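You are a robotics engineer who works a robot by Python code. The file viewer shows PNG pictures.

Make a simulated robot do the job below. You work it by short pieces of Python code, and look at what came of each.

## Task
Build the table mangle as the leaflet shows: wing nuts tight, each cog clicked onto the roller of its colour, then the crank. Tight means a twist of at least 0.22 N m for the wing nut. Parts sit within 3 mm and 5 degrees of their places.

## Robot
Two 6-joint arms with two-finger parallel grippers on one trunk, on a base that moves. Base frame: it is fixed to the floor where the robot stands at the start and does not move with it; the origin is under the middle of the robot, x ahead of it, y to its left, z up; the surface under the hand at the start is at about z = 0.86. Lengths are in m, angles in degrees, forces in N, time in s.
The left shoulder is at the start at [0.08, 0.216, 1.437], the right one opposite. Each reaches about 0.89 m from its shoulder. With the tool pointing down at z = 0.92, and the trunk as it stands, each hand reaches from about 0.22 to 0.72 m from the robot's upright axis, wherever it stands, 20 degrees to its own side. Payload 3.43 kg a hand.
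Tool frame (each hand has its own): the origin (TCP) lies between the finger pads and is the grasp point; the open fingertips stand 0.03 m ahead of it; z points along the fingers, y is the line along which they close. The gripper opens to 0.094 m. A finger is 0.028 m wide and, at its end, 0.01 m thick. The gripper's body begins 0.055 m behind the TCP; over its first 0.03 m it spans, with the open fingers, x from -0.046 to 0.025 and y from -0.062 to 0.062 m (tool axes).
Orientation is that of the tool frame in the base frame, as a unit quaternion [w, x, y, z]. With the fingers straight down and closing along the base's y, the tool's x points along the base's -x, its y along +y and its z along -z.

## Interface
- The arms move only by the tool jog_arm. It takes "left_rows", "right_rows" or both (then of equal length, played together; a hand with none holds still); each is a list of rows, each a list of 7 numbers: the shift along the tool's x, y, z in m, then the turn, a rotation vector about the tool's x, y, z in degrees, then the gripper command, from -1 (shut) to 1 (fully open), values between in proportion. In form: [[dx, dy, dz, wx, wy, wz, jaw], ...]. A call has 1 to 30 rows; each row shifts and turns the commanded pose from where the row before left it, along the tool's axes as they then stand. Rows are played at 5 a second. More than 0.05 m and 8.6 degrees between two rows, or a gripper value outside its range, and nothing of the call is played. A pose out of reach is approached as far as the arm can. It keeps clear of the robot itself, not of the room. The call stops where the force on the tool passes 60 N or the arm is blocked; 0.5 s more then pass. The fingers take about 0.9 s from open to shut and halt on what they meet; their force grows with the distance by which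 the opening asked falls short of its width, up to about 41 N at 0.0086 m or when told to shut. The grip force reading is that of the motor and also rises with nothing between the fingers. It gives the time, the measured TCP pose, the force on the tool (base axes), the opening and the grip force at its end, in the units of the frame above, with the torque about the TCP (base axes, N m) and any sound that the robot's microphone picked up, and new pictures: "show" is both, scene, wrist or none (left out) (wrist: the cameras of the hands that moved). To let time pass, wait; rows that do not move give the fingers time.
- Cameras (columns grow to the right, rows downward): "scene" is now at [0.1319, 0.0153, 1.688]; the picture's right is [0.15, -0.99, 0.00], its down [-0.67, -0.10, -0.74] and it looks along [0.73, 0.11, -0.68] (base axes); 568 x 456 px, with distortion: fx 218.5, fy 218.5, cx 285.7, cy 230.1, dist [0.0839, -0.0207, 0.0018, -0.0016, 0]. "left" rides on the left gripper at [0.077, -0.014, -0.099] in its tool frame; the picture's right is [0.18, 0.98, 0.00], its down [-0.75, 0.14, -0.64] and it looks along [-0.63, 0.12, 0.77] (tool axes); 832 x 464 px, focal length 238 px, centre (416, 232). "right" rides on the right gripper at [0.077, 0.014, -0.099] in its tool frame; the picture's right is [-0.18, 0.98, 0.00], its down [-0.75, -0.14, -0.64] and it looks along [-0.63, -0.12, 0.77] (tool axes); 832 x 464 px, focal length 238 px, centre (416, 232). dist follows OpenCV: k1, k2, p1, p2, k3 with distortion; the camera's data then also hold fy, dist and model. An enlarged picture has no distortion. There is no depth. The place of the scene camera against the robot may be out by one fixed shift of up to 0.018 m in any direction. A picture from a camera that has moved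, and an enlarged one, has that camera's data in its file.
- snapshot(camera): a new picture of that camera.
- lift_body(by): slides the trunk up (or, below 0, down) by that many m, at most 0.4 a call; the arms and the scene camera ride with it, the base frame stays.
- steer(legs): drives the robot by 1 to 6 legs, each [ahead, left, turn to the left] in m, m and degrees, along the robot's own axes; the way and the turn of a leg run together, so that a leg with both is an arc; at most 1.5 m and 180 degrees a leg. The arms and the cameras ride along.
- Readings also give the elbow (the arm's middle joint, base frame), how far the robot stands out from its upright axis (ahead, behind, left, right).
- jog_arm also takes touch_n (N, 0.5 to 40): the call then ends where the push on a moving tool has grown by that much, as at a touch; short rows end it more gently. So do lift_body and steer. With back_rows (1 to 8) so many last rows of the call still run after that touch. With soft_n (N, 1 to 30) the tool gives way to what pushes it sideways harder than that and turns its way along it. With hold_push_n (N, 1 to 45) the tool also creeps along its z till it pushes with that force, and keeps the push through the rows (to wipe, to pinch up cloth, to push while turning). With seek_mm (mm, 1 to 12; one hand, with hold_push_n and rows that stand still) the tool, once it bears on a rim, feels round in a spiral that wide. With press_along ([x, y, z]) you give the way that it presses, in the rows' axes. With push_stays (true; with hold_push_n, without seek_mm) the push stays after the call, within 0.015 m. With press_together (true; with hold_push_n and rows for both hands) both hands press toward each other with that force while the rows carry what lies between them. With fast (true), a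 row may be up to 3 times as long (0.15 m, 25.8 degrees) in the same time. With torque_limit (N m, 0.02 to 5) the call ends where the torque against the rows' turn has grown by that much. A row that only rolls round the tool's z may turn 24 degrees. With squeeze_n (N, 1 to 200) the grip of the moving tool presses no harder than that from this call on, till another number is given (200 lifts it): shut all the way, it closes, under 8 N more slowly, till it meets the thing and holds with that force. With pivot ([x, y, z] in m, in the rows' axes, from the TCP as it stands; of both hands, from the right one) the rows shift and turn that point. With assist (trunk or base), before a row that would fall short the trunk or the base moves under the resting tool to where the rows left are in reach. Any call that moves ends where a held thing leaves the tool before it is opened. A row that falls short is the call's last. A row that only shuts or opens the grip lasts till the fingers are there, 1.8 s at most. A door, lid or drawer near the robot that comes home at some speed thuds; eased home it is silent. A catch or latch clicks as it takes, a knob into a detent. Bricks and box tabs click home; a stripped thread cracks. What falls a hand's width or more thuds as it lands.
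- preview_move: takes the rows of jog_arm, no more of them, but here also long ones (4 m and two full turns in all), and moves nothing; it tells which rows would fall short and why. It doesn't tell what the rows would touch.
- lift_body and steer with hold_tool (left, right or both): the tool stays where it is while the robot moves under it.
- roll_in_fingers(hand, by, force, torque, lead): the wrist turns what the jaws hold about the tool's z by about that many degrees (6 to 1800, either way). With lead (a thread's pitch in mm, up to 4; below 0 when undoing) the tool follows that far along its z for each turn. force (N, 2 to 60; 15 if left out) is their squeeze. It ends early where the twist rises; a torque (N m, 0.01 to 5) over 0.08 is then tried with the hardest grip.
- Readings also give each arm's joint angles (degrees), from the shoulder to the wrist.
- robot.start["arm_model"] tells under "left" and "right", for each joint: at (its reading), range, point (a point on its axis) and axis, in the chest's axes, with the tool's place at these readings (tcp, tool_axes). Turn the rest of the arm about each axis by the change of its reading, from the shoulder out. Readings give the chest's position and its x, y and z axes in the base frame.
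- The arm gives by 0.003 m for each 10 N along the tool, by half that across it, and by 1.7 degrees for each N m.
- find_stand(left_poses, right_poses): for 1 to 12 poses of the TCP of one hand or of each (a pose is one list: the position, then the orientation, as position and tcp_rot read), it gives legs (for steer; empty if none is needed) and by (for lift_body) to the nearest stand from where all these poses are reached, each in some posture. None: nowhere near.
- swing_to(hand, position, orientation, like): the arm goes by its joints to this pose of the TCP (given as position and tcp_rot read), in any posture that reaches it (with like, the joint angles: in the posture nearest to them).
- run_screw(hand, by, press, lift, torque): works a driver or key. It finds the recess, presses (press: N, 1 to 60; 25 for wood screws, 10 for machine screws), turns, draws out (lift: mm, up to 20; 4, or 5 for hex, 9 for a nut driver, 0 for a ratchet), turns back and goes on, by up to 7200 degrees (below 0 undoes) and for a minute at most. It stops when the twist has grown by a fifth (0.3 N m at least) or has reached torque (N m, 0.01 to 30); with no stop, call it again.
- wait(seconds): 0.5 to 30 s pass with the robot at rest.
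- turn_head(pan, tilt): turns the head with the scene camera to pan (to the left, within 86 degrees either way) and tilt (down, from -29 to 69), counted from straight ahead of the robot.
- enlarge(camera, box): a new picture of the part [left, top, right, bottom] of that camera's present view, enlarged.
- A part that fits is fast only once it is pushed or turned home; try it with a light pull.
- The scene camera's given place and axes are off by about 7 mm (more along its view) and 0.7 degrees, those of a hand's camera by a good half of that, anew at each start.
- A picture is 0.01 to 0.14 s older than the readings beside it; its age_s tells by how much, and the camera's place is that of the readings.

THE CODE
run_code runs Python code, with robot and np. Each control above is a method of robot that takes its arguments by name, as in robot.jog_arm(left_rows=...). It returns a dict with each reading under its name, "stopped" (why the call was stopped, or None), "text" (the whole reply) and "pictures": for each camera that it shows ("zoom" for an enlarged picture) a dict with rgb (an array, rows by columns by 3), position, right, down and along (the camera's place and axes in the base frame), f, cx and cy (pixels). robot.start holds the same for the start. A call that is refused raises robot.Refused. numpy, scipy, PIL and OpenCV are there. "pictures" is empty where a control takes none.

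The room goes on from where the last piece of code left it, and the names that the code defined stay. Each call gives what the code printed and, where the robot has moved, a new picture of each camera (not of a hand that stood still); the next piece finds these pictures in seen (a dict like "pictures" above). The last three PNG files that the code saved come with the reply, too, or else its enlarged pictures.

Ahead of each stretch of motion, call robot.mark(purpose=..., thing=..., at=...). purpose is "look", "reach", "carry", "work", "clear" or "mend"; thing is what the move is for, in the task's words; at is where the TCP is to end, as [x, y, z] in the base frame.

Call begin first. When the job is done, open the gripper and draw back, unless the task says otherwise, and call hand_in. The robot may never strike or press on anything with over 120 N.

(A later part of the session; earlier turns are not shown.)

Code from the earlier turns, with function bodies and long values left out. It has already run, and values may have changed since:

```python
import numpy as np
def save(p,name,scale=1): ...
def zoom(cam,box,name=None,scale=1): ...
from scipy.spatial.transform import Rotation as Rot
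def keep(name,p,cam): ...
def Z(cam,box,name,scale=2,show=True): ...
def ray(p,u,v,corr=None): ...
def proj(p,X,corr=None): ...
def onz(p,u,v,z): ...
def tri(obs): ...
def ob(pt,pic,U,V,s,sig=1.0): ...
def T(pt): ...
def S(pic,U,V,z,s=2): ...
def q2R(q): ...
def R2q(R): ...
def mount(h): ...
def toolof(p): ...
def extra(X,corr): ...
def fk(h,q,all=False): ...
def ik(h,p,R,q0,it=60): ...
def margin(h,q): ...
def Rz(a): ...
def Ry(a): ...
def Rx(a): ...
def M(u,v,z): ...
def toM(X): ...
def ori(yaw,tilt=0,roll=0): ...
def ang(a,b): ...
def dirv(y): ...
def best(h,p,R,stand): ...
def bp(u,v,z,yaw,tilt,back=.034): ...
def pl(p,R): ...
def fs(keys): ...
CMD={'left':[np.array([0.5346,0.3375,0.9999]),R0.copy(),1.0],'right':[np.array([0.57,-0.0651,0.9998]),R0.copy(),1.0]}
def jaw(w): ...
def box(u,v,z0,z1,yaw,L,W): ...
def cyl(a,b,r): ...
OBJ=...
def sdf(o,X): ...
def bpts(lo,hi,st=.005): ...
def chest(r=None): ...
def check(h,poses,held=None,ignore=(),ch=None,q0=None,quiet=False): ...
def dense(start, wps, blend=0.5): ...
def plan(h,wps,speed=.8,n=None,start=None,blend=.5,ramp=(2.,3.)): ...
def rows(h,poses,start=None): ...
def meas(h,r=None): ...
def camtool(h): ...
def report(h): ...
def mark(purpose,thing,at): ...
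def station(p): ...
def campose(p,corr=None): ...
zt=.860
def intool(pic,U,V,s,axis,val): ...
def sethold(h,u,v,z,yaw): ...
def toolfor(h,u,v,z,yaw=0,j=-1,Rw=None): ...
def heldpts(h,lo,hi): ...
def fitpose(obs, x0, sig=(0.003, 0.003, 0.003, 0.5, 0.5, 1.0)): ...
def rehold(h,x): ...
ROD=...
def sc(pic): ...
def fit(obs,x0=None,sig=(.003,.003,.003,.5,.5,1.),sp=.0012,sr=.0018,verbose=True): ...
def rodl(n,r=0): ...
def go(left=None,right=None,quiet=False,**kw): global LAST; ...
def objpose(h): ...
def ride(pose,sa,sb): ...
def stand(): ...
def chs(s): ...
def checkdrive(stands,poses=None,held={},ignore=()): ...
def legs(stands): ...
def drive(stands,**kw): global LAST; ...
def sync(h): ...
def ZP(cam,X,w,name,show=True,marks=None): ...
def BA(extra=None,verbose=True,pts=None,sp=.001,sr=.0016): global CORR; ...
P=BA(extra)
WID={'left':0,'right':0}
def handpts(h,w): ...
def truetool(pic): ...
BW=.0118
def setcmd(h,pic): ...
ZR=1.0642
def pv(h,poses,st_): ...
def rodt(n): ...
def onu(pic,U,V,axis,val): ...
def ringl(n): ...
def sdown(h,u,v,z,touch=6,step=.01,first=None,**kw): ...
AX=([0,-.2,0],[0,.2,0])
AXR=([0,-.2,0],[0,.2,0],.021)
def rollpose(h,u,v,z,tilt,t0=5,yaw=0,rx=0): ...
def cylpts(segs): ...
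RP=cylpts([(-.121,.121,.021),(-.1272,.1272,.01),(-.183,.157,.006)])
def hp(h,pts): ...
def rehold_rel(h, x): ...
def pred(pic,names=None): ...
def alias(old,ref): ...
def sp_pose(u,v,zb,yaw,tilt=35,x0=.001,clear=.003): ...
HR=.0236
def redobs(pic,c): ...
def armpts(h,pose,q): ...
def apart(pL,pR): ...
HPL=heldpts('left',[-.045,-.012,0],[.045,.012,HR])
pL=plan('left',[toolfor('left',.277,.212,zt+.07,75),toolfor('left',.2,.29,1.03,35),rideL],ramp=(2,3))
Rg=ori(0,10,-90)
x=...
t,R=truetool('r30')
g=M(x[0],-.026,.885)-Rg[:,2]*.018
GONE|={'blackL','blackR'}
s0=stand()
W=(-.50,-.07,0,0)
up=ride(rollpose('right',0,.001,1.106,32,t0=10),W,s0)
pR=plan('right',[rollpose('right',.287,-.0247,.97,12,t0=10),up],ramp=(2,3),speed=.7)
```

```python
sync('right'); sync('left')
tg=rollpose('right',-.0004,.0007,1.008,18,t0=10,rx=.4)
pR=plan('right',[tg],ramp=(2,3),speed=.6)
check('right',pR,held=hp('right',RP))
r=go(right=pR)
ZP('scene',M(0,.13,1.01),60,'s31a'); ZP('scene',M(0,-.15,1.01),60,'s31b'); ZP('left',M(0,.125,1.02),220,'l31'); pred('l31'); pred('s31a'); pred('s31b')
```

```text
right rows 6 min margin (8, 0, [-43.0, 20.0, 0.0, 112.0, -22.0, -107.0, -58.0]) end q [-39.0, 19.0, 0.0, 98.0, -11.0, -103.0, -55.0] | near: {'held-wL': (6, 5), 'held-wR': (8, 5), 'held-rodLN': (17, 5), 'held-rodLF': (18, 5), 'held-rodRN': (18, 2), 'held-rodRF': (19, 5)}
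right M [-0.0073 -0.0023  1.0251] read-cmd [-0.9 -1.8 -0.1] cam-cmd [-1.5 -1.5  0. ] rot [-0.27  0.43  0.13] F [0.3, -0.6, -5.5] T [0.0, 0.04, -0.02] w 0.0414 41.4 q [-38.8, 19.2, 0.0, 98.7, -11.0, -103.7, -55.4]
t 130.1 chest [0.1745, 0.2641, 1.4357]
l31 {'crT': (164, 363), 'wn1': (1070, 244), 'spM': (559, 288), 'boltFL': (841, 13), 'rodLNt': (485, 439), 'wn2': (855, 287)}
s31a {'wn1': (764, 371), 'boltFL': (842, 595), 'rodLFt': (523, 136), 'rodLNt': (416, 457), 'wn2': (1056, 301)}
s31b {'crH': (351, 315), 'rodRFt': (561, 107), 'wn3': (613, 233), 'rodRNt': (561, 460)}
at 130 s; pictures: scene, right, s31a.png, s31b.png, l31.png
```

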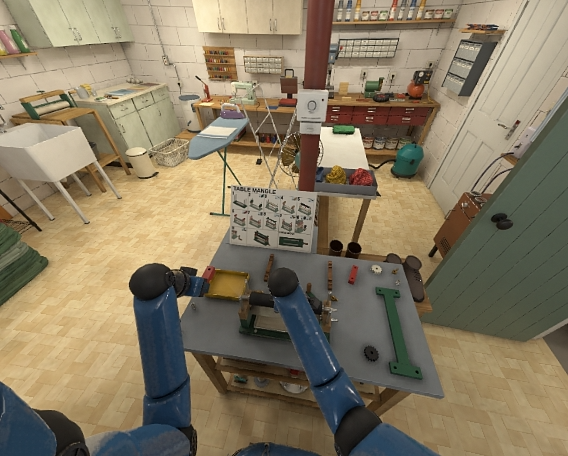

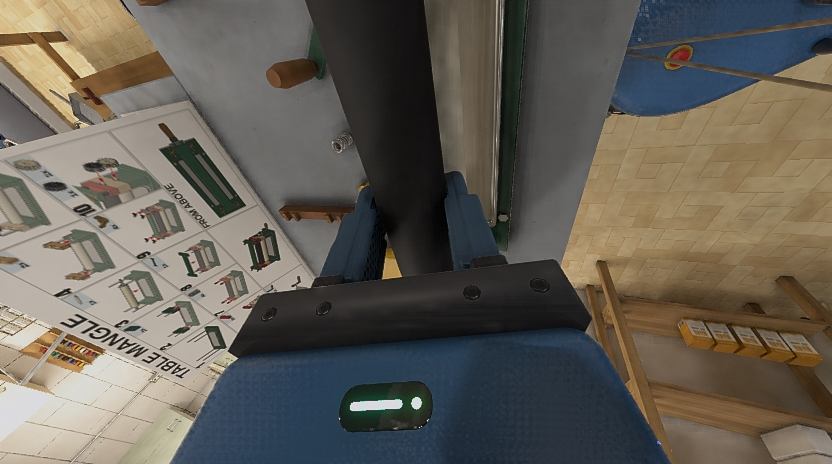

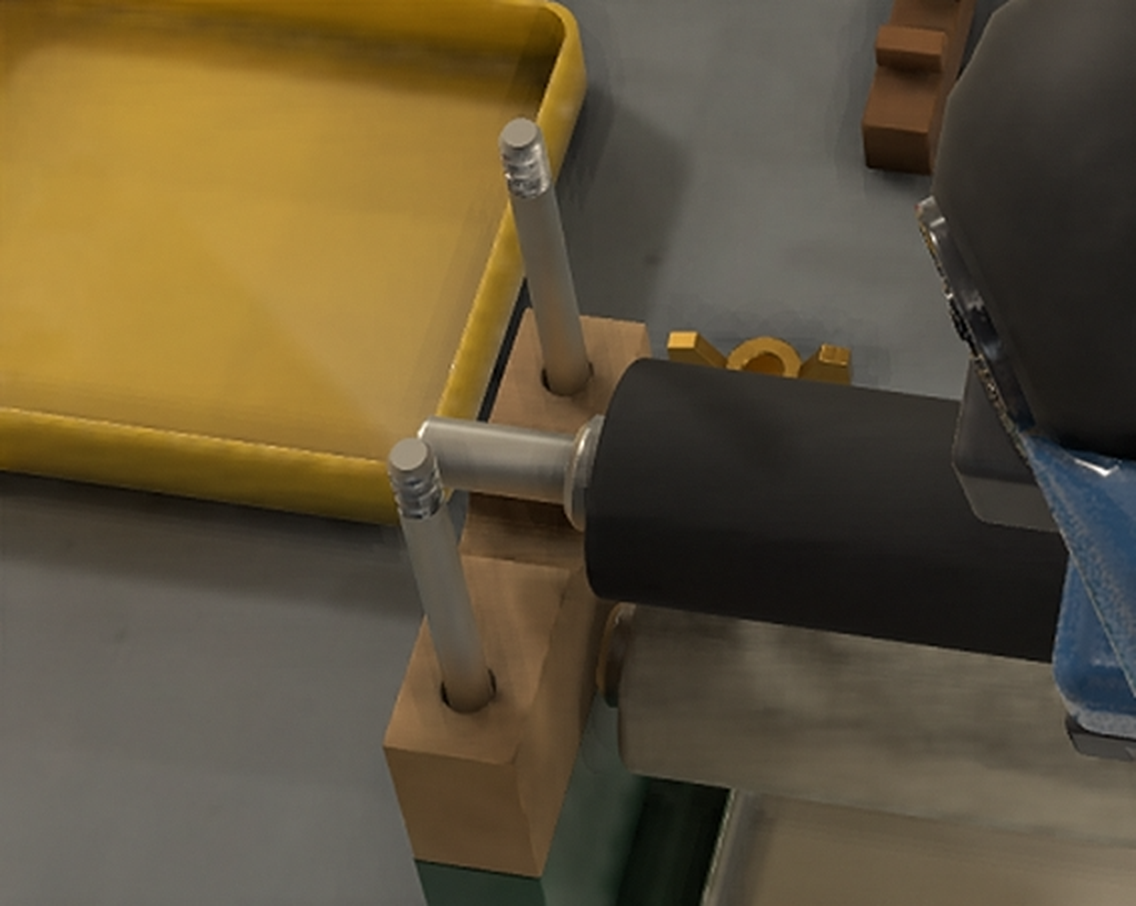

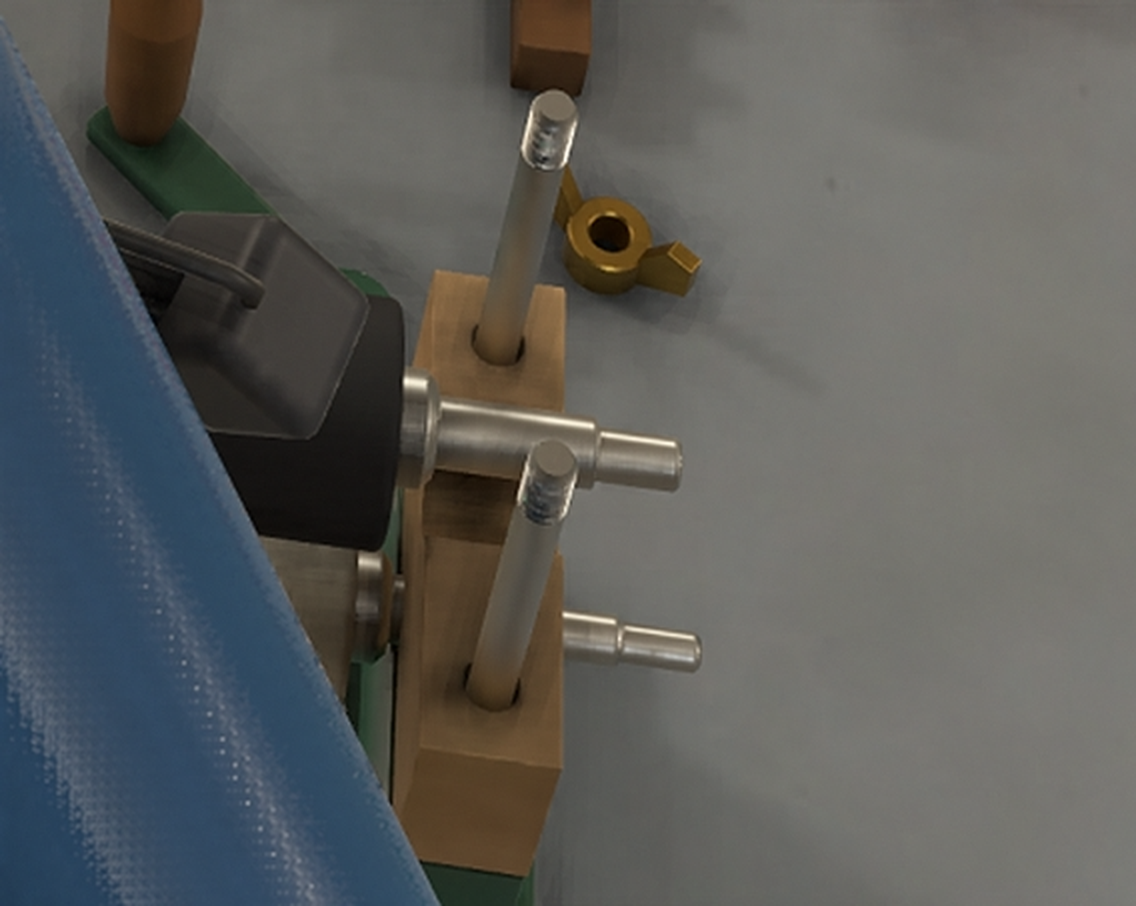

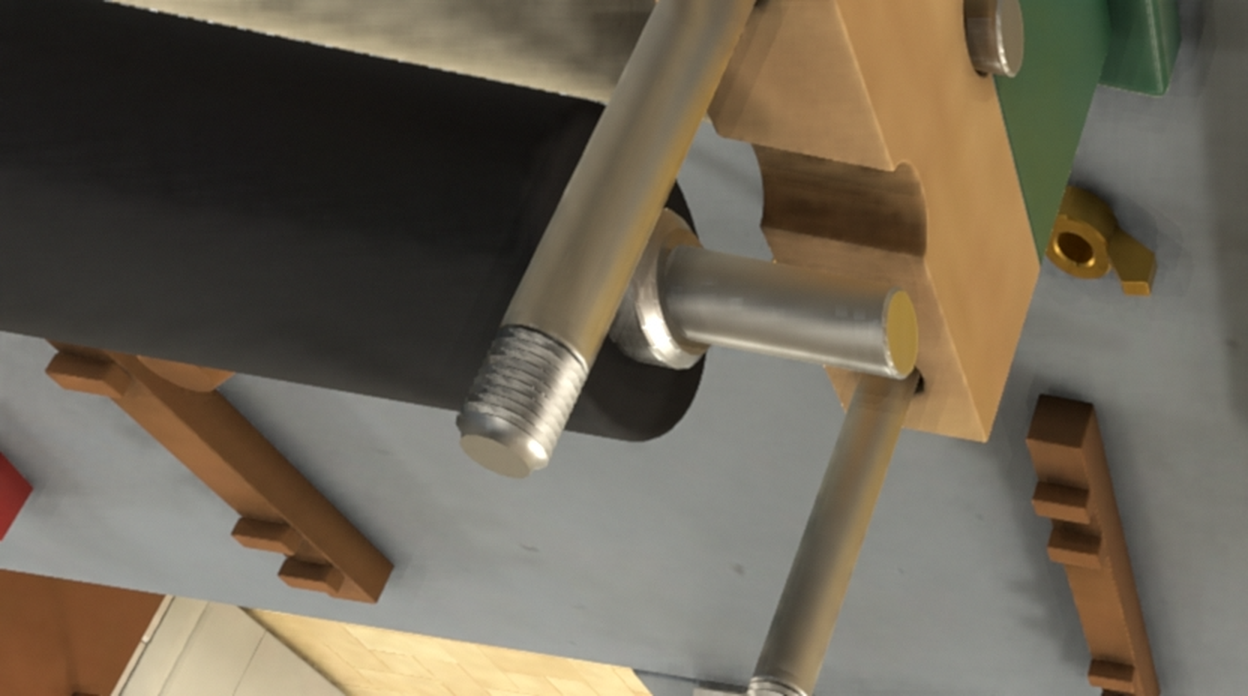

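```python
x=fit([('p',[0,-.1685,0],'s31b',681,466,.3),('p',[0,-.1538,0],'s31b',597,455,.3),('p',[0,.156,0],'l31',901,334,.3),('l',AX,'s31a',540,464,.3),('l',AXR,'s31a',660,359),('l',AXR,'s31a',620,598),('l',AXR,'l31',2,331),('l',AXR,'l31',110,2),('l',AXR,'l31',600,100),
 ('P',rodt('LN'),'s31a',409,456),('P',rodt('LF'),'s31a',519,134),('P',rodt('RN'),'s31b',554,460),('P',rodt('RF'),'s31b',555,107),('P','wn3','s31b',609,233,.3),('L',rodl('LN'),'s31a',468,690),('L',rodl('RN'),'s31b',493,690),
 ('P','wn1','l31',1073,248,.4),('P',rodt('LN'),'l31',497,457,.3),('L',rodl('LN'),'l31',706,2),('L',rodl('LF'),'l31',790,680),('L',rodl('LF'),'l31',882,400)],[0,0,1.008,0,0,0],sig=(.003,.003,.003,1,.001,1))
print('wood L inner',onu('s31a',514,763,2,.9865),onu('s31a',646,323,2,.9865),'wood R inner',onu('s31b',420,750,2,.9865),onu('s31b',436,270,2,.9865),'cream end',onu('s31b',701,652,2,.9445),onu('s31b',619,641,2,.9445),onu('s31b',392,610,2,.9445),onu('s31b',440,435,2,x[2]))
```

```text
pose [ 0.0021 -0.0007  1.0062 -0.1823 -0.     -0.0608] sd [0.53 0.27 0.83] [0.28 0.   0.17]
 res [ 0.9 -0.  -0.7 -0.2 -0.1  0.5 -0.3 -1.2 -1.8  0.2 -0.3  1.   0.  -0.  -0.4 -0.4  0.8  0.2  0.8  0.  -0.3  0.2 -0.8  1.4 -0.4  0.4  0.2  0.   0.2 -1.6  0.9]
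  left [-0.5 -1.2 -0.4] [ 0.09 -0.01 -0.04]
  scene [-0.2 -0.7  0.1] [ 0.03 -0.02 -0.08]
wood L inner [-0.0443  0.1284  0.9865] [0.045  0.1289 0.9865] wood R inner [-0.045  -0.1282  0.9865] [ 0.0451 -0.1285  0.9865] cream end [ 0.001  -0.1823  0.9445] [ 0.0008 -0.1676  0.9445] [ 0.0002 -0.1266  0.9445] [ 0.0016 -0.128   1.0062]
at 130 s; pictures: none, as the robot has not moved
```

```python
rehold('right',[x[0],x[1],x[2],x[3],0,x[5]])
r=sdown('right',0,.0003,.981,touch=9,step=.005,first=1.003)
ZP('scene',M(0,-.15,1.0),60,'s32b'); ZP('left',M(0,.125,1.0),220,'l32')
```

```text
["stopped in row 6 (right hand): the force on the tool changed by as much as was asked; the commanded pose now lies on the row's line, as far along as the tool got"]
right M [-0.0094 -0.0001  1.0039] read-cmd [ 0.5 -1.4  0.3] cam-cmd [-1.4 -0.2 -0.3] rot [-0.32  0.31  0.11] F [1.4, 0.8, -4.4] T [0.01, -0.01, -0.04] w 0.0414 40.9 q [-39.1, 17.9, 0.0, 96.6, -11.1, -100.1, -54.4]
t 132.2 chest [0.1743, 0.2639, 1.4356]
obj [-0.      0.0003  0.9853  0.      0.      0.    ]
at 132 s; pictures: scene, right, s32b.png, l32.png
```

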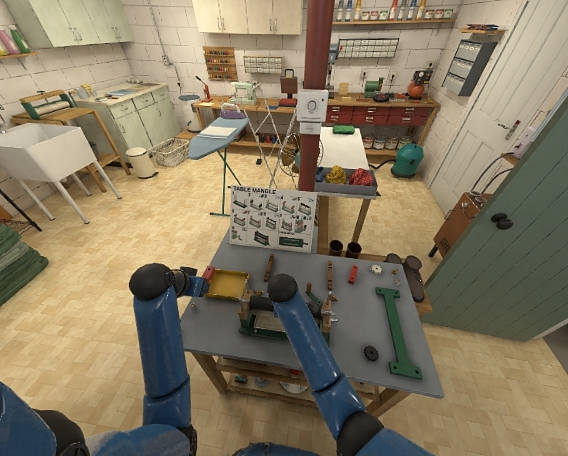

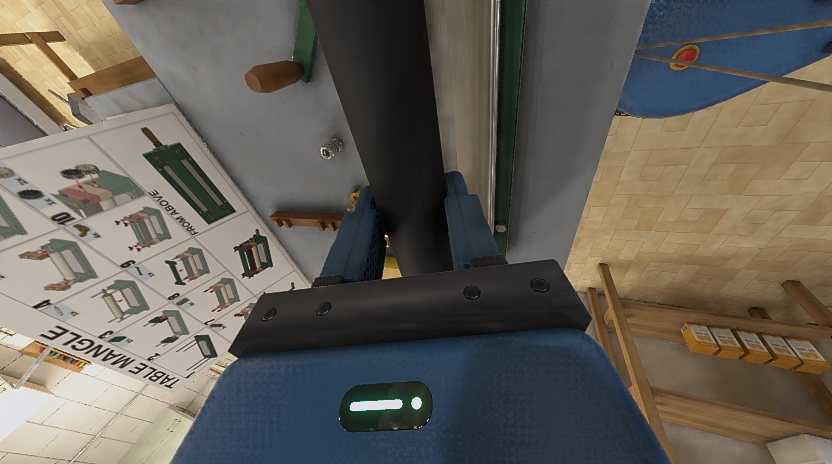

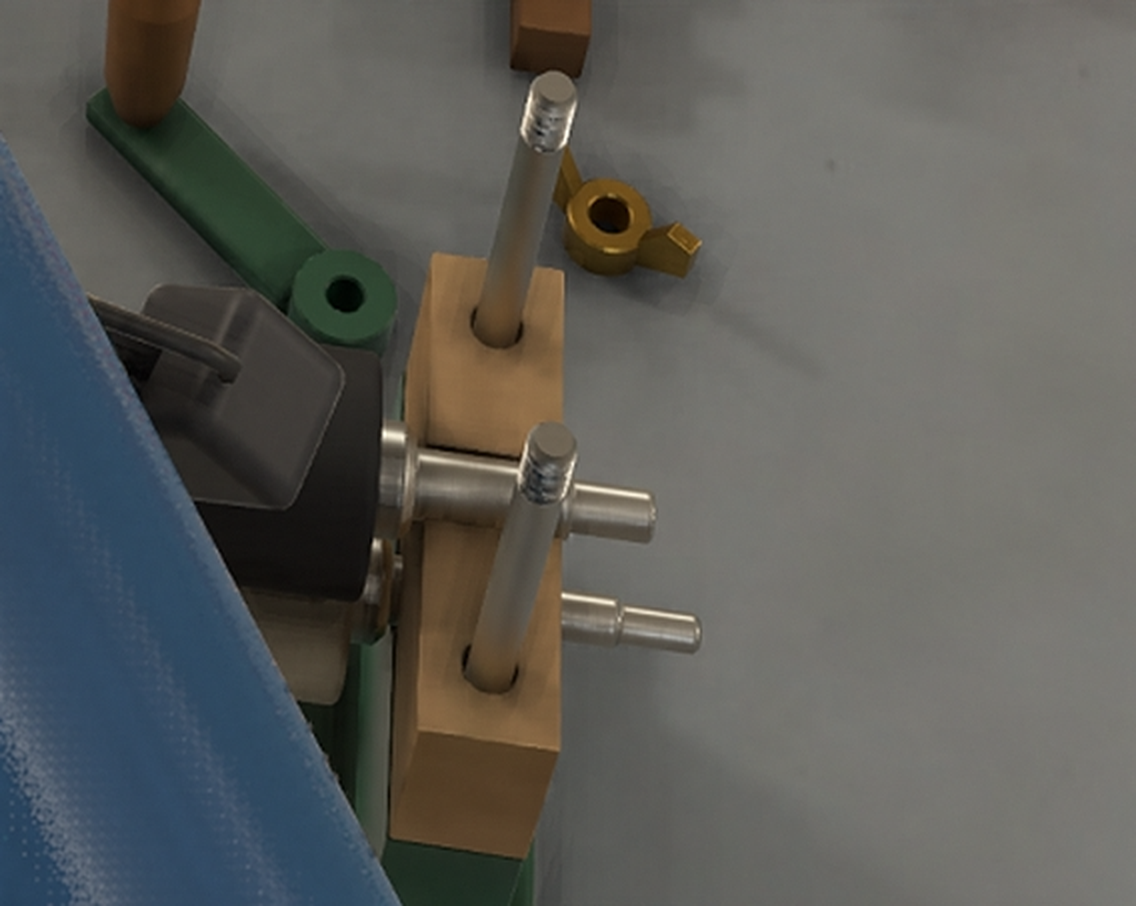

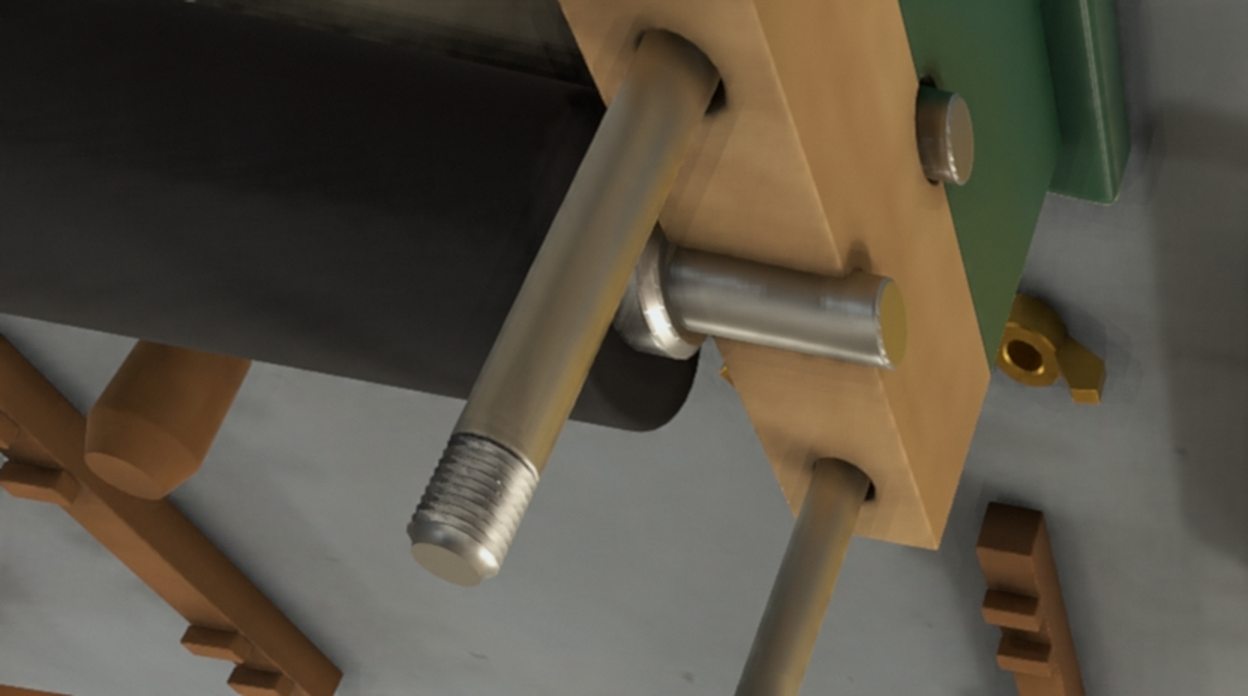

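```python
OBJ['black']=cyl([0,-.121,.9865],[0,.122,.9865],.021); OBJ['blackS']=cyl([0,-.168,.9865],[0,.157,.9865],.006)
WID['right']=0; sync('right')
a,b=toM(P['rRn']),toM(P['rRf']); crR=(a+b)/2; yrR=ang(P['rRn'],P['rRf']); print(crR,yrR)
OBJ['rR']=box(crR[0],crR[1],zt,.8836,yrR,.09,.024)
g,Rg=bp(crR[0],crR[1],zt+.036,yrR,35,.045)
pre=g-Rg[:,2]*.012+[0,0,.02]
p0,R0_,_=CMD['right']
pR=[(p0,R0_,jaw(.058))]+plan('right',[(p0+[0,0,.055],ori(0,24,-90),jaw(.058)),(M(.07,-.03,1.125),ori(0,34,-70),jaw(.05)),(M(.17,-.24,1.10),ori(-14,35,-5),jaw(.04)),(pre,Rg,jaw(.04))],start=(p0,R0_,jaw(.058)),ramp=(2,4))
tg=toolfor('left',-.0007,.1402,ZR+.008)
pL=[tuple(CMD['left'])]*9+plan('left',[toolfor('left',-.0007,.15,ZR+.018),tg],speed=.5)
check('right',pR); check('left',pL,held=HPL); apart(pL,pR)
print(robot.preview_move(left_rows=rows('left',pL))['text'],robot.preview_move(right_rows=rows('right',pR+[(g,Rg,0)]))['text'])
```

```text
[ 0.2601 -0.2657  0.8847] -15.617754370406296
right rows 23 min margin (12, 2, [-40.0, 18.0, 0.0, 103.0, -14.0, -103.0, -55.0]) end q [-7.0, 28.0, 0.0, 61.0, -15.0, -58.0, 27.0] | near: {'fing-black': (6, 0), 'fing-rR': (13, 22), 'fing-cream': (14, 0)}
left rows 17 min margin (4, 0, [22.0, 3.0, 0.0, 136.0, 12.0, -111.0, -15.0]) end q [-1.0, -1.0, 0.0, 139.0, -1.0, -108.0, 1.0] | near: {'held-rodLN': (8, 16), 'held-rodLF': (8, 16), 'fing-rodLN': (16, 16)}
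apart mm [141, 141, 141, 148, 157, 165, 176, 191, 209, 223, 230, 229, 224, 220, 217, 223, 236, 248, 254, 259, 263, 266, 266]
every row is in reach every row is in reach
at 132 s; pictures: scene
```

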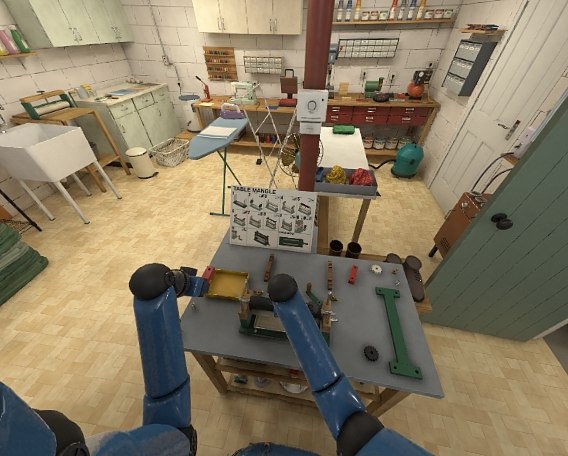

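```python
mark('carry','red block (left)',toolfor('left',0,.14,.9865)[0])
r=go(left=pL,right=pR)
Z('left',[330,70,560,260],'l33',1.5); pred('l33')
ZP('scene',M(.02,.12,1.06),70,'s33'); pred('s33')
Z('right',[300,70,510,240],'r33',1.5); pred('r33')
```

```text
left M [-0.0434  0.1413  1.108 ] read-cmd [ 2.9  1.7 -1.9] cam-cmd [ 2.4  0.9 -0.2] rot [ 0.3  -0.25  0.09] F [0.4, 0.0, -1.3] T [0.02, 0.06, -0.03] w 0.0237 41.1 q [-1.0, -0.2, 0.0, 138.4, -0.8, -108.0, 0.6]
right M [ 0.2102 -0.251   0.9255] read-cmd [ 0.2  0.2 -2.2] cam-cmd [ 0.2  0.7 -0.3] rot [-0.33  0.49  0.31] F [-0.2, -0.6, -0.2] T [-0.02, 0.0, 0.01] w 0.0397 0.1 q [-7.3, 28.8, 0.0, 60.1, -15.6, -57.4, 27.1]
t 138.1 chest [0.1738, 0.2637, 1.4355]
l33 {'wn1': (487, 140), 'spM': (157, 168), 'boltFL': (408, 10), 'rodLFt': (484, 503), 'rodLNt': (527, 346), 'wn2': (336, 165), 'spL2': (1247, 77)}
s33 {'wn1': (689, 590), 'boltFL': (755, 781), 'rodLFt': (483, 388), 'rodLNt': (391, 662), 'wn2': (939, 530)}
r33 {'rRf': (697, 573), 'bar3': (12, 482), 'cogW': (403, 640), 'rRn': (651, 440)}
at 138 s; pictures: scene, right, left, l33.png, s33.png, r33.png
```

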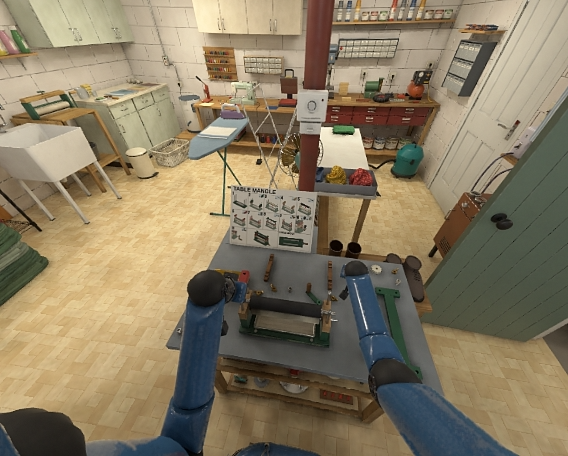

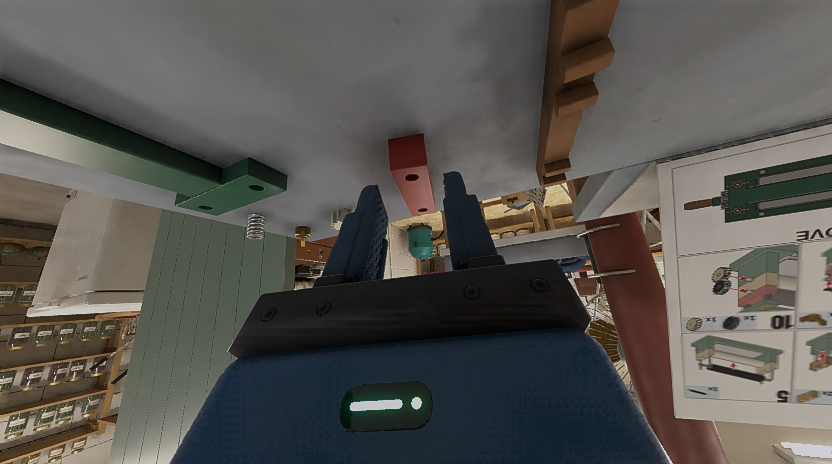

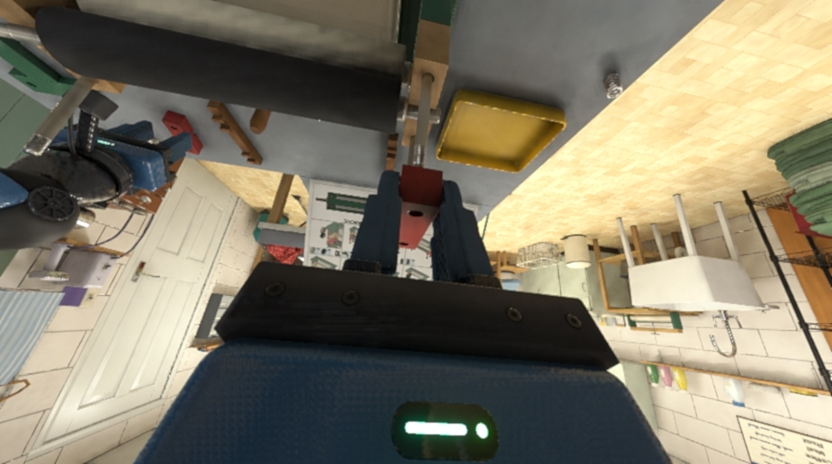

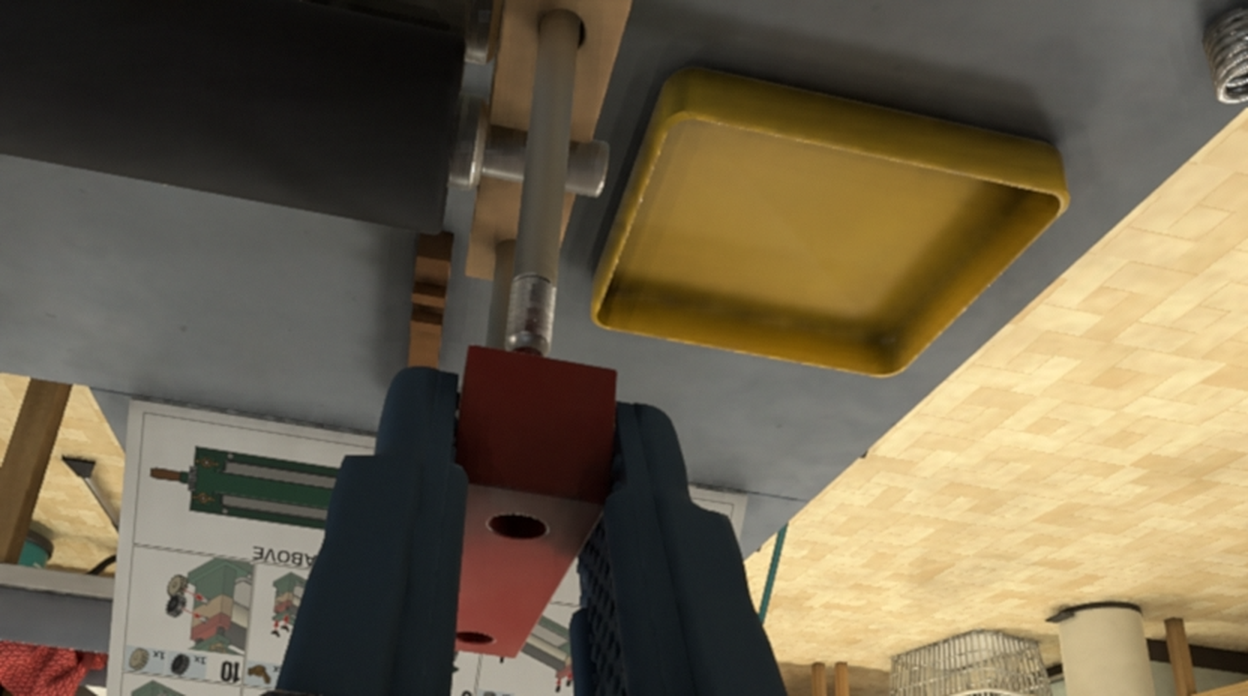

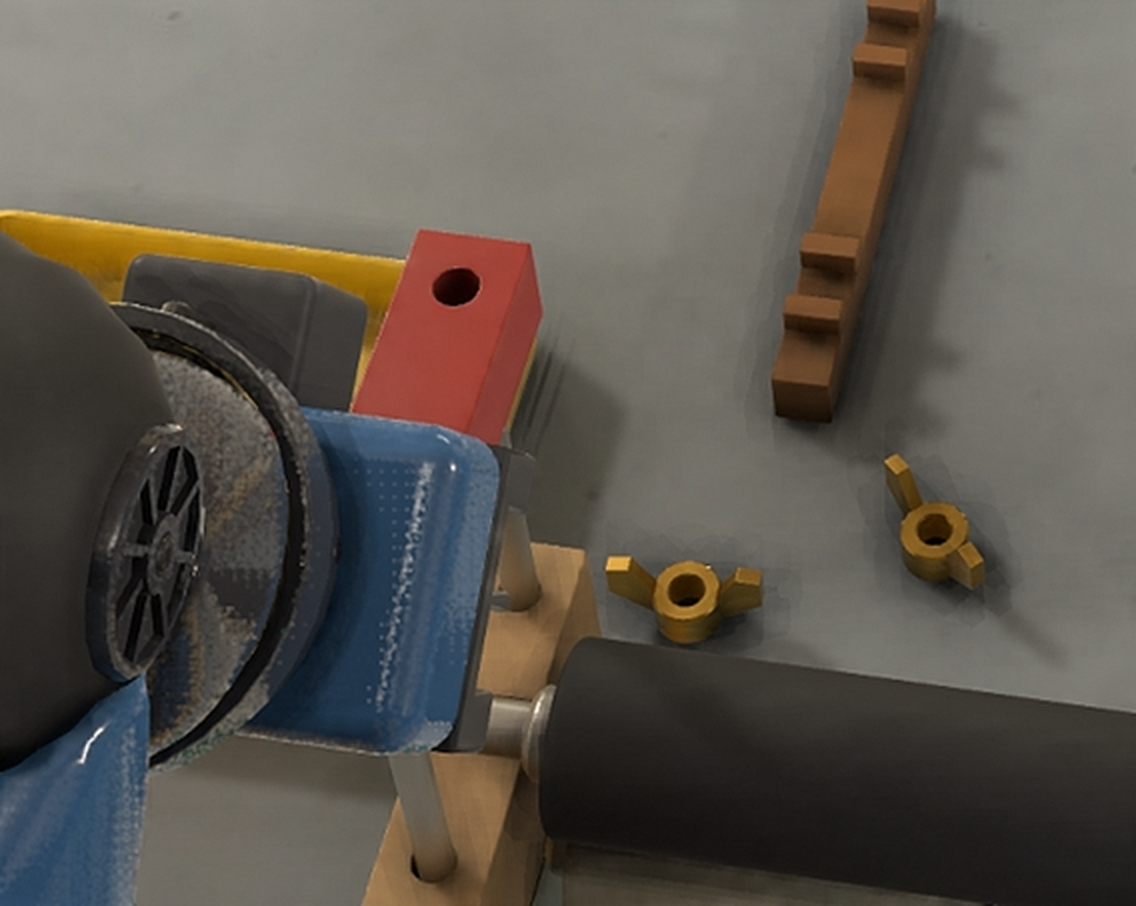

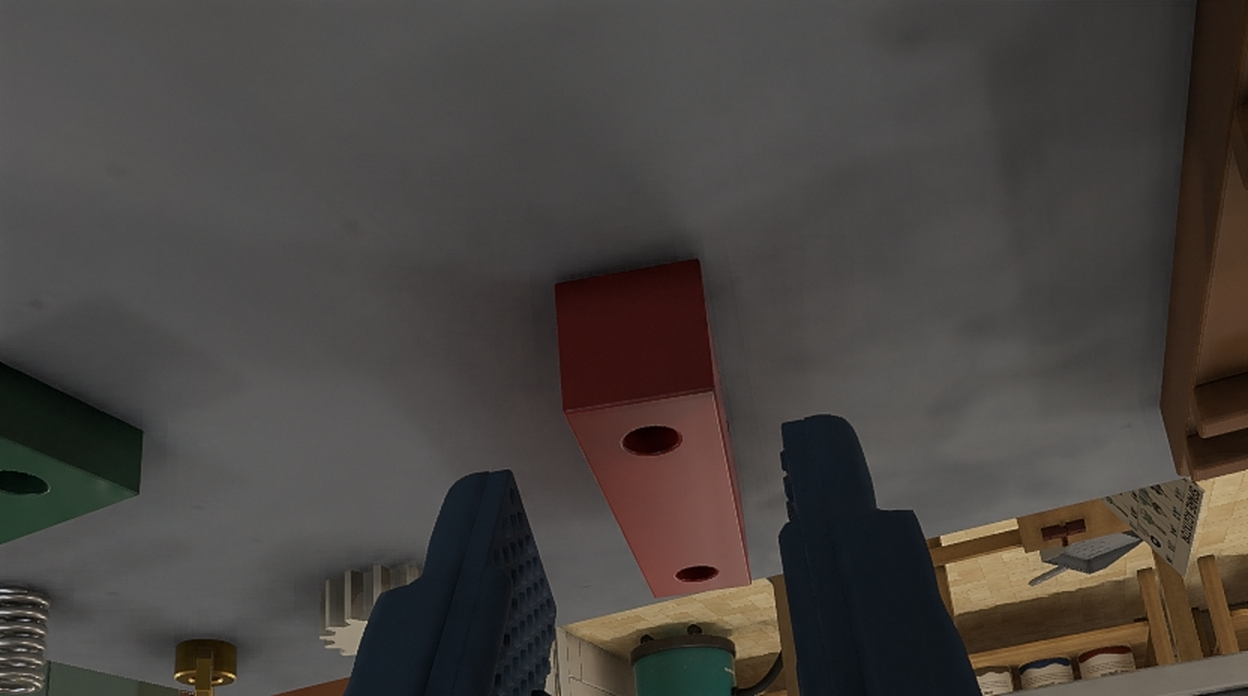

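```python
xr=fit(redobs('r33',[(555,284),(698,258),(563,411),(714,390),(652,440),(697,573),(654,598),(750,585)]),[crR[0],crR[1],.8603,0,0,yrR],sig=(.0003,.0003,.0003,.05,.05,.5),sp=.002)
t,R=truetool('r33'); print('true-cmd',(t-CMD['right'][0])*1e3); CMD['right'][0]=t
x=fit(redobs('l33',[(468,346),(616,371),None,None,(517,526),(474,637),None,(516,657)])+[('p',[.032,0,HR],'s33',456,286),('p',[.045,BW,HR],'s33',419,230),('p',[.045,-BW,HR],'s33',531,243),('p',[.045,-BW,0],'s33',543,313),('l',([0,BW,HR],[.045,BW,HR]),'s33',353,410),
 ('L',ringl('LN'),'l33',535,274),('L',rodl('LN'),'l33',534,284),('L',rodl('LN'),'l33',559,30),('L',rodl('LF',.004),'l33',487,340),('L',rodl('LF',.004),'l33',496,250),('P',rodt('LN'),'l33',527,353,.5),('P',[*ROD['LN'],.9865],'l33',559,28,.4),
 ('P','wn2','s33',935,528,.3),('P','wn1','s33',686,589,.3),('P',[*ROD['LN'],.9865],'s33',435,862,.4),('P',[*ROD['LF'],.9865],'s33',518,595,.4)],objpose('left'),sig=(.003,.003,.003,.3,.4,.3))
```

```text
pose [  0.2602  -0.2657   0.8603   0.0057   0.0051 -15.7554] sd [0.3 0.3 0.3] [0.05 0.05 0.14]
 res [ 0.3  0.4 -0.2 -0.  -0.6 -1.1 -0.1  1.4  0.3 -0.4  1.2  0.  -0.4 -0.3 -0.6 -0. ]
  right [-2.2  1.2  0.3] [-0.03 -0.    0.01]
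true-cmd [-2.0351  1.911   0.0641]
pose [0.0011 0.1415 1.0718 0.0044 0.3078 0.28  ] sd [0.51 0.18 0.52] [0.23 0.17 0.13]
 res [ 0.2  1.  -0.1  1.1  0.  -1.5  0.1  0.5  0.1 -0.2  0.3  1.3  0.  -1.5  0.2 -0.3  0.5  0.2  1.4  0.1  0.2  0.1 -1.   1.1 -0.1 -0.9 -0.1 -1.1 -0.2  1.4 -1.2
  0.6  0.9  0.1  1.9 -0.9]
  left [-0.7 -0.1 -0.5] [ 0.05 -0.02 -0.01]
  scene [ 0.8 -0.6  0.8] [ 0.02  0.08 -0.09]
at 138 s; pictures: none, as the robot has not moved
```

```python
rehold('left',x*[1,1,1,1,.6,1])
g,Rg=bp(xr[0],xr[1],zt+.036,xr[5],35,.045)
pL=[toolfor('left',-.0006,.1402,z) for z in (ZR+.004,ZR+.002,1.061,1.057,1.0545)]
pR=plan('right',[(g,Rg,jaw(.034))],n=5,ramp=(0,1))
r=go(left=pL,right=pR,touch_n=8)
Z('left',[360,70,500,190],'l34',1.5)
ZP('scene',M(.02,.12,1.06),70,'s34')
```

```text
left M [-0.0453  0.1393  1.0915] read-cmd [ 3.2  1.8 -0.6] cam-cmd [ 2.2 -0.1  0.8] rot [0.25 0.06 0.33] F [0.5, -0.4, -1.0] T [0.0, 0.05, -0.03] w 0.0237 41.1 q [-1.1, -2.6, 0.0, 136.9, -0.8, -104.2, 0.7]
right M [ 0.2215 -0.2546  0.8969] read-cmd [ 4.  -1.4 -1.6] cam-cmd [ 4.6 -1.6  0.9] rot [-0.07  0.03  0.53] F [0.0, -1.0, -0.1] T [-0.01, -0.02, -0.01] w 0.0341 0.0 q [-6.8, 32.1, 0.0, 49.3, -16.4, -49.6, 29.1]
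t 141.1 chest [0.1737, 0.2637, 1.4355]
at 141 s; pictures: scene, right, left, l34.png, s34.png
```

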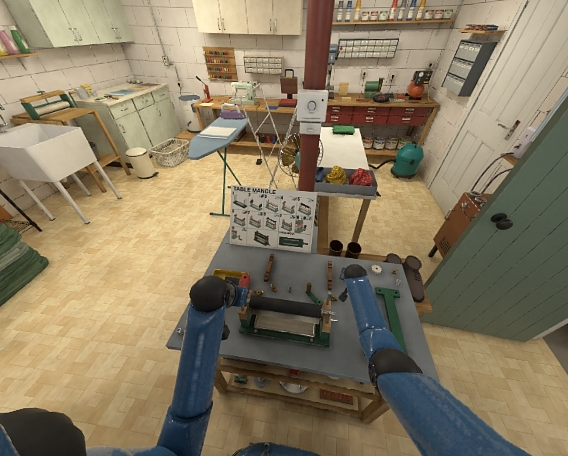

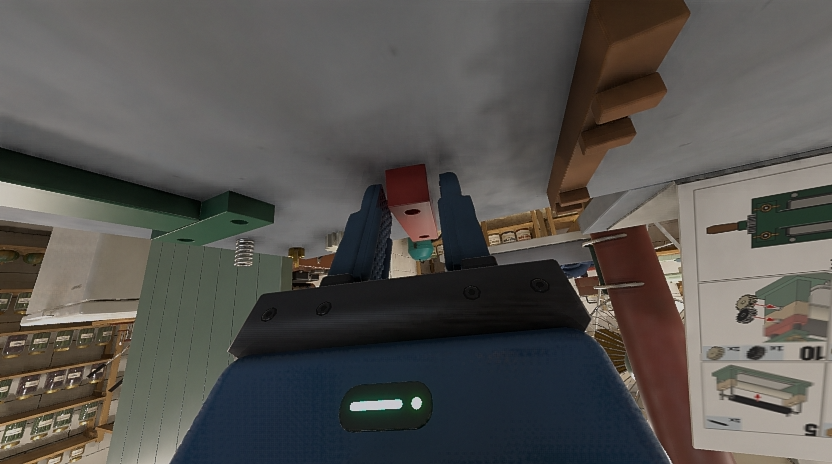

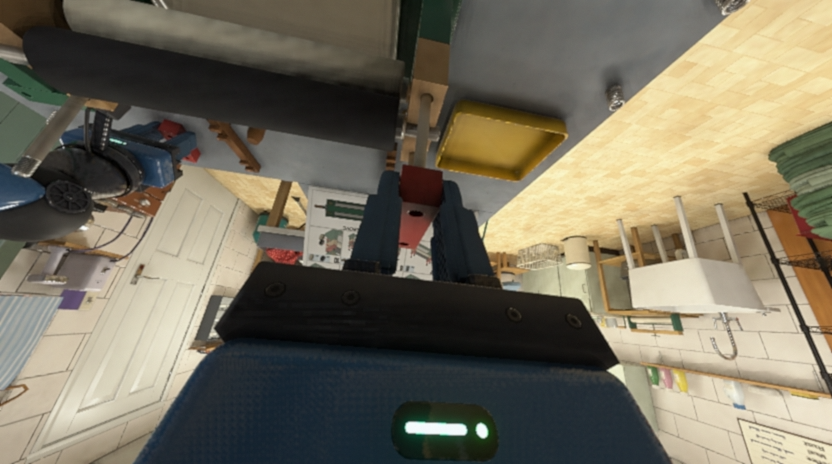

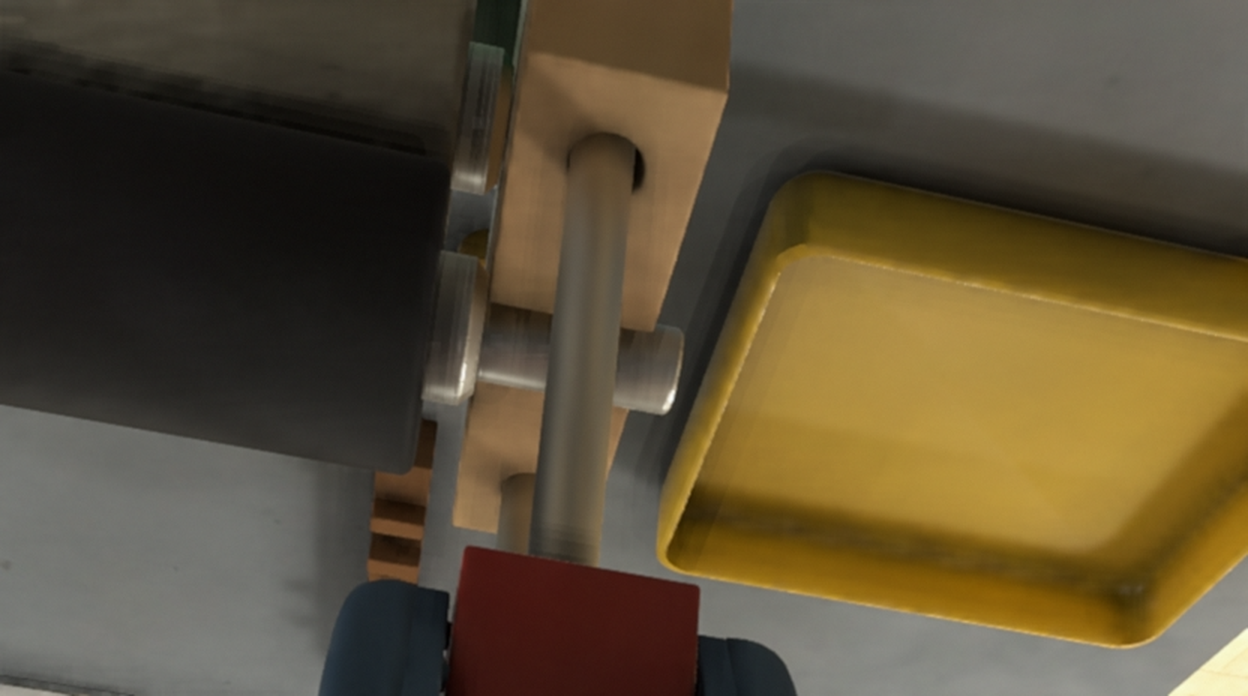

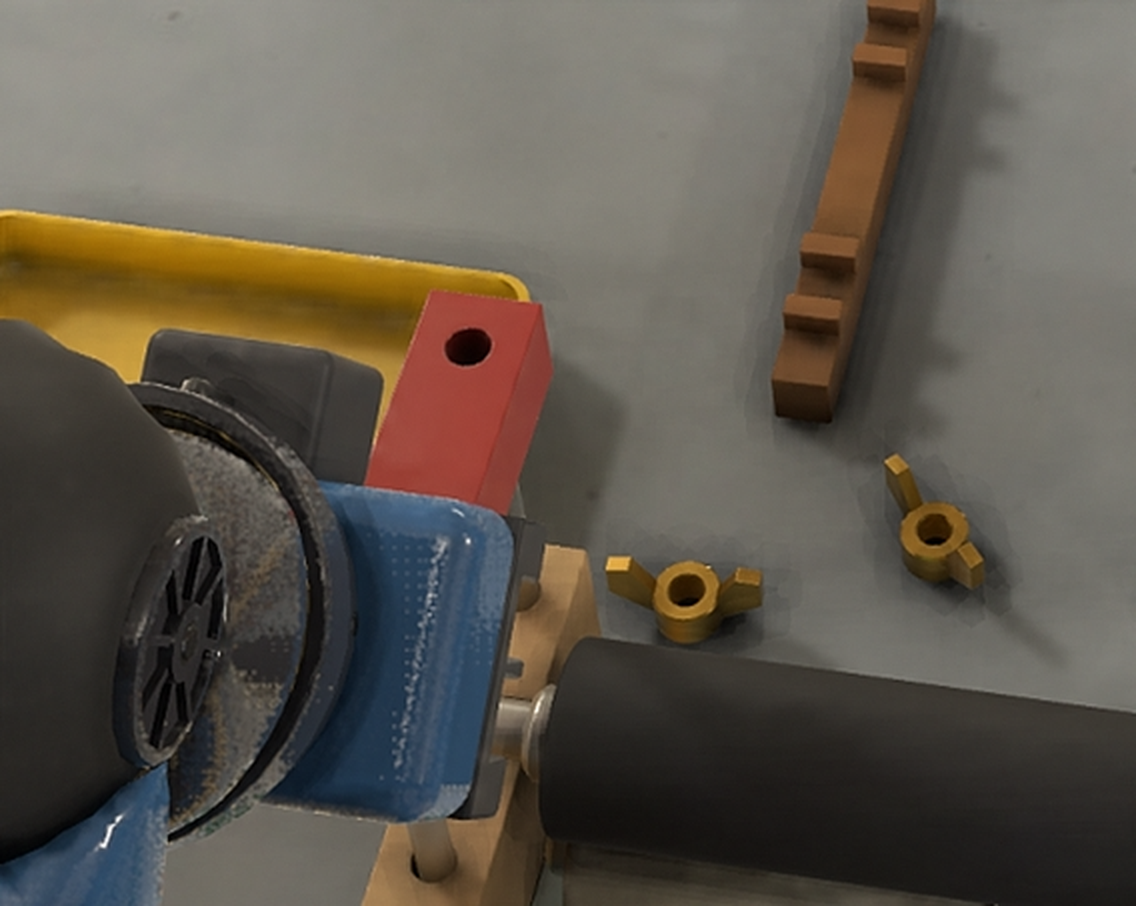

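```python
A=alias('l33','l34')
x=fit([('p',[-.045,-BW,0],'l34',466,546),('p',[-.045,BW,0],'l34',700,586),('p',[-.032,0,HR],A,517,526),('p',[.032,0,HR],A,474,637),('p',[.045,BW,HR],A,516,657),
 ('p',[.032,0,HR],'s34',468,347),('p',[.045,BW,HR],'s34',431,291),('p',[.045,-BW,HR],'s34',542,304),('p',[.045,-BW,0],'s34',553,372),('l',([0,BW,HR],[.045,BW,HR]),'s34',365,484),
 ('L',rodl('LN'),'l34',564,550),('L',rodl('LN'),'l34',601,170),('L',rodl('LF',.004),'l34',497,545),('P',[*ROD['LN'],.9865],'l34',601,163,.4),('P',[.045,.1289,.9865],'l34',453,525,.4),
 ('P','wn2','s34',935,528,.3),('P','wn1','s34',686,589,.3),('P',[*ROD['LN'],.9865],'s34',435,862,.4),('P',[*ROD['LF'],.9865],'s34',518,595,.4)],objpose('left'),sig=(.001,.001,.001,.25,.25,.25))
Z('right',[330,130,500,260],'r34',1.5)
```

```text
pose [-0.001   0.1407  1.0543  0.11    0.2229  0.2864] sd [0.42 0.17 0.49] [0.2  0.16 0.12]
 res [ 0.6  0.8  0.4  0.9  0.  -0.6  0.   0.6  0.  -0.5  0.5  1.6  0.5 -1.3  0.2 -0.1  1.   0.1  3.4  0.5  0.6  0.1 -0.5 -1.   0.4 -0.9 -0.2  1.5 -1.   0.8  1.3
  0.3  2.1 -0.7]
  left [-0.8  1.  -1.4] [ 0.06 -0.05  0.02]
  scene [ 0.8 -0.2  1.2] [ 0.02  0.09 -0.12]
at 141 s; pictures: r34.png
```

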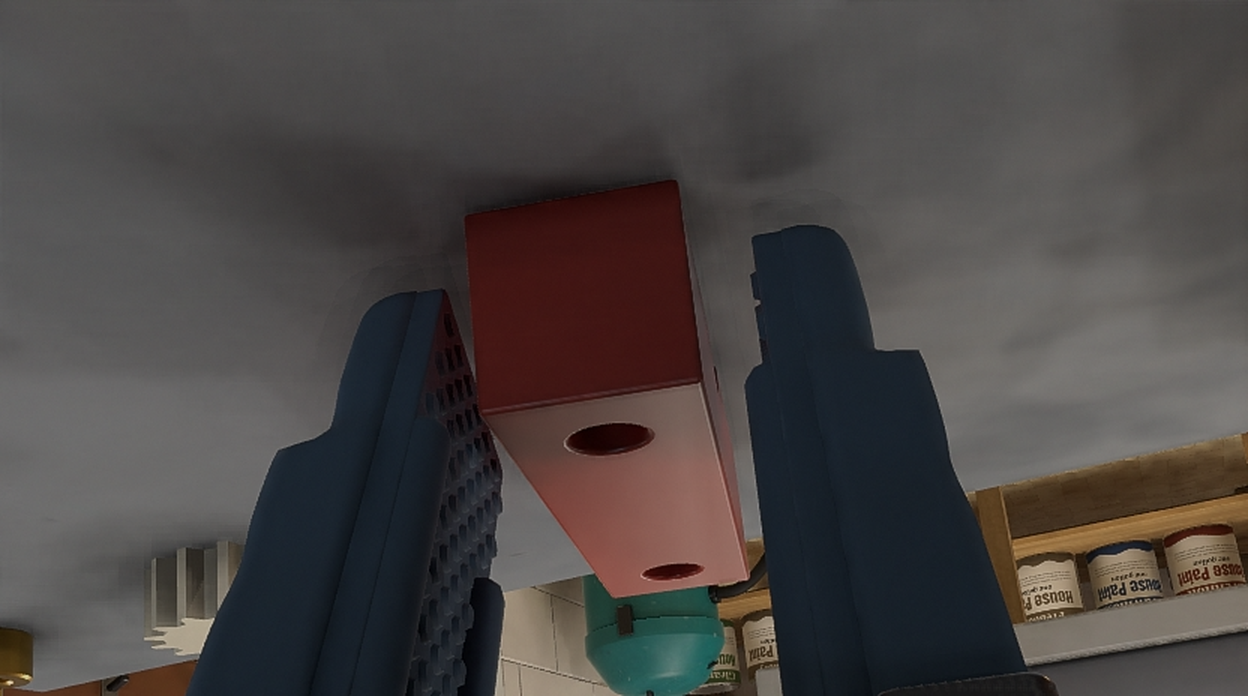

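```python
xr2=fit(redobs('r34',[(465,215),(677,179),(481,415),(700,381),(610,439),(673,572),(616,597),(749,580)]),xr,sig=(.0002,.0002,.0002,.05,.05,.3),sp=.002,verbose=False)
t,R=truetool('r34'); print('right true-cmd',(t-CMD['right'][0])*1e3,np.degrees(Rot.from_matrix(R@CMD['right'][1].T).as_rotvec())); CMD['right'][0]=t; CMD['right'][1]=R
rehold('left',x*[1,1,1,1,.6,1])
r=sdown('left',-.0007,.1402,.981,touch=10,step=.008,first=1.054)
Z('left',[360,110,500,230],'l35',1.5)
```

```text
right true-cmd [1.3425 0.7383 0.8298] [-0.0726  0.0615  0.5007]
["stopped in row 3 (left hand): the force on the tool changed by as much as was asked; the commanded pose now lies on the row's line, as far along as the tool got"]
left M [-0.0446  0.1385  1.0867] read-cmd [1.7 2.  0.2] cam-cmd [ 2.7 -0.7 -0. ] rot [ 0.34 -0.7   0.14] F [0.1, -1.4, -1.8] T [0.01, 0.03, -0.02] w 0.0237 40.8 q [-1.0, -3.7, 0.0, 136.9, -0.6, -102.4, 0.3]
t 142.4 chest [0.1737, 0.2638, 1.4354]
obj [-0.0007  0.1402  1.0503  0.      0.     -0.    ]
at 142 s; pictures: scene, left, l35.png
```

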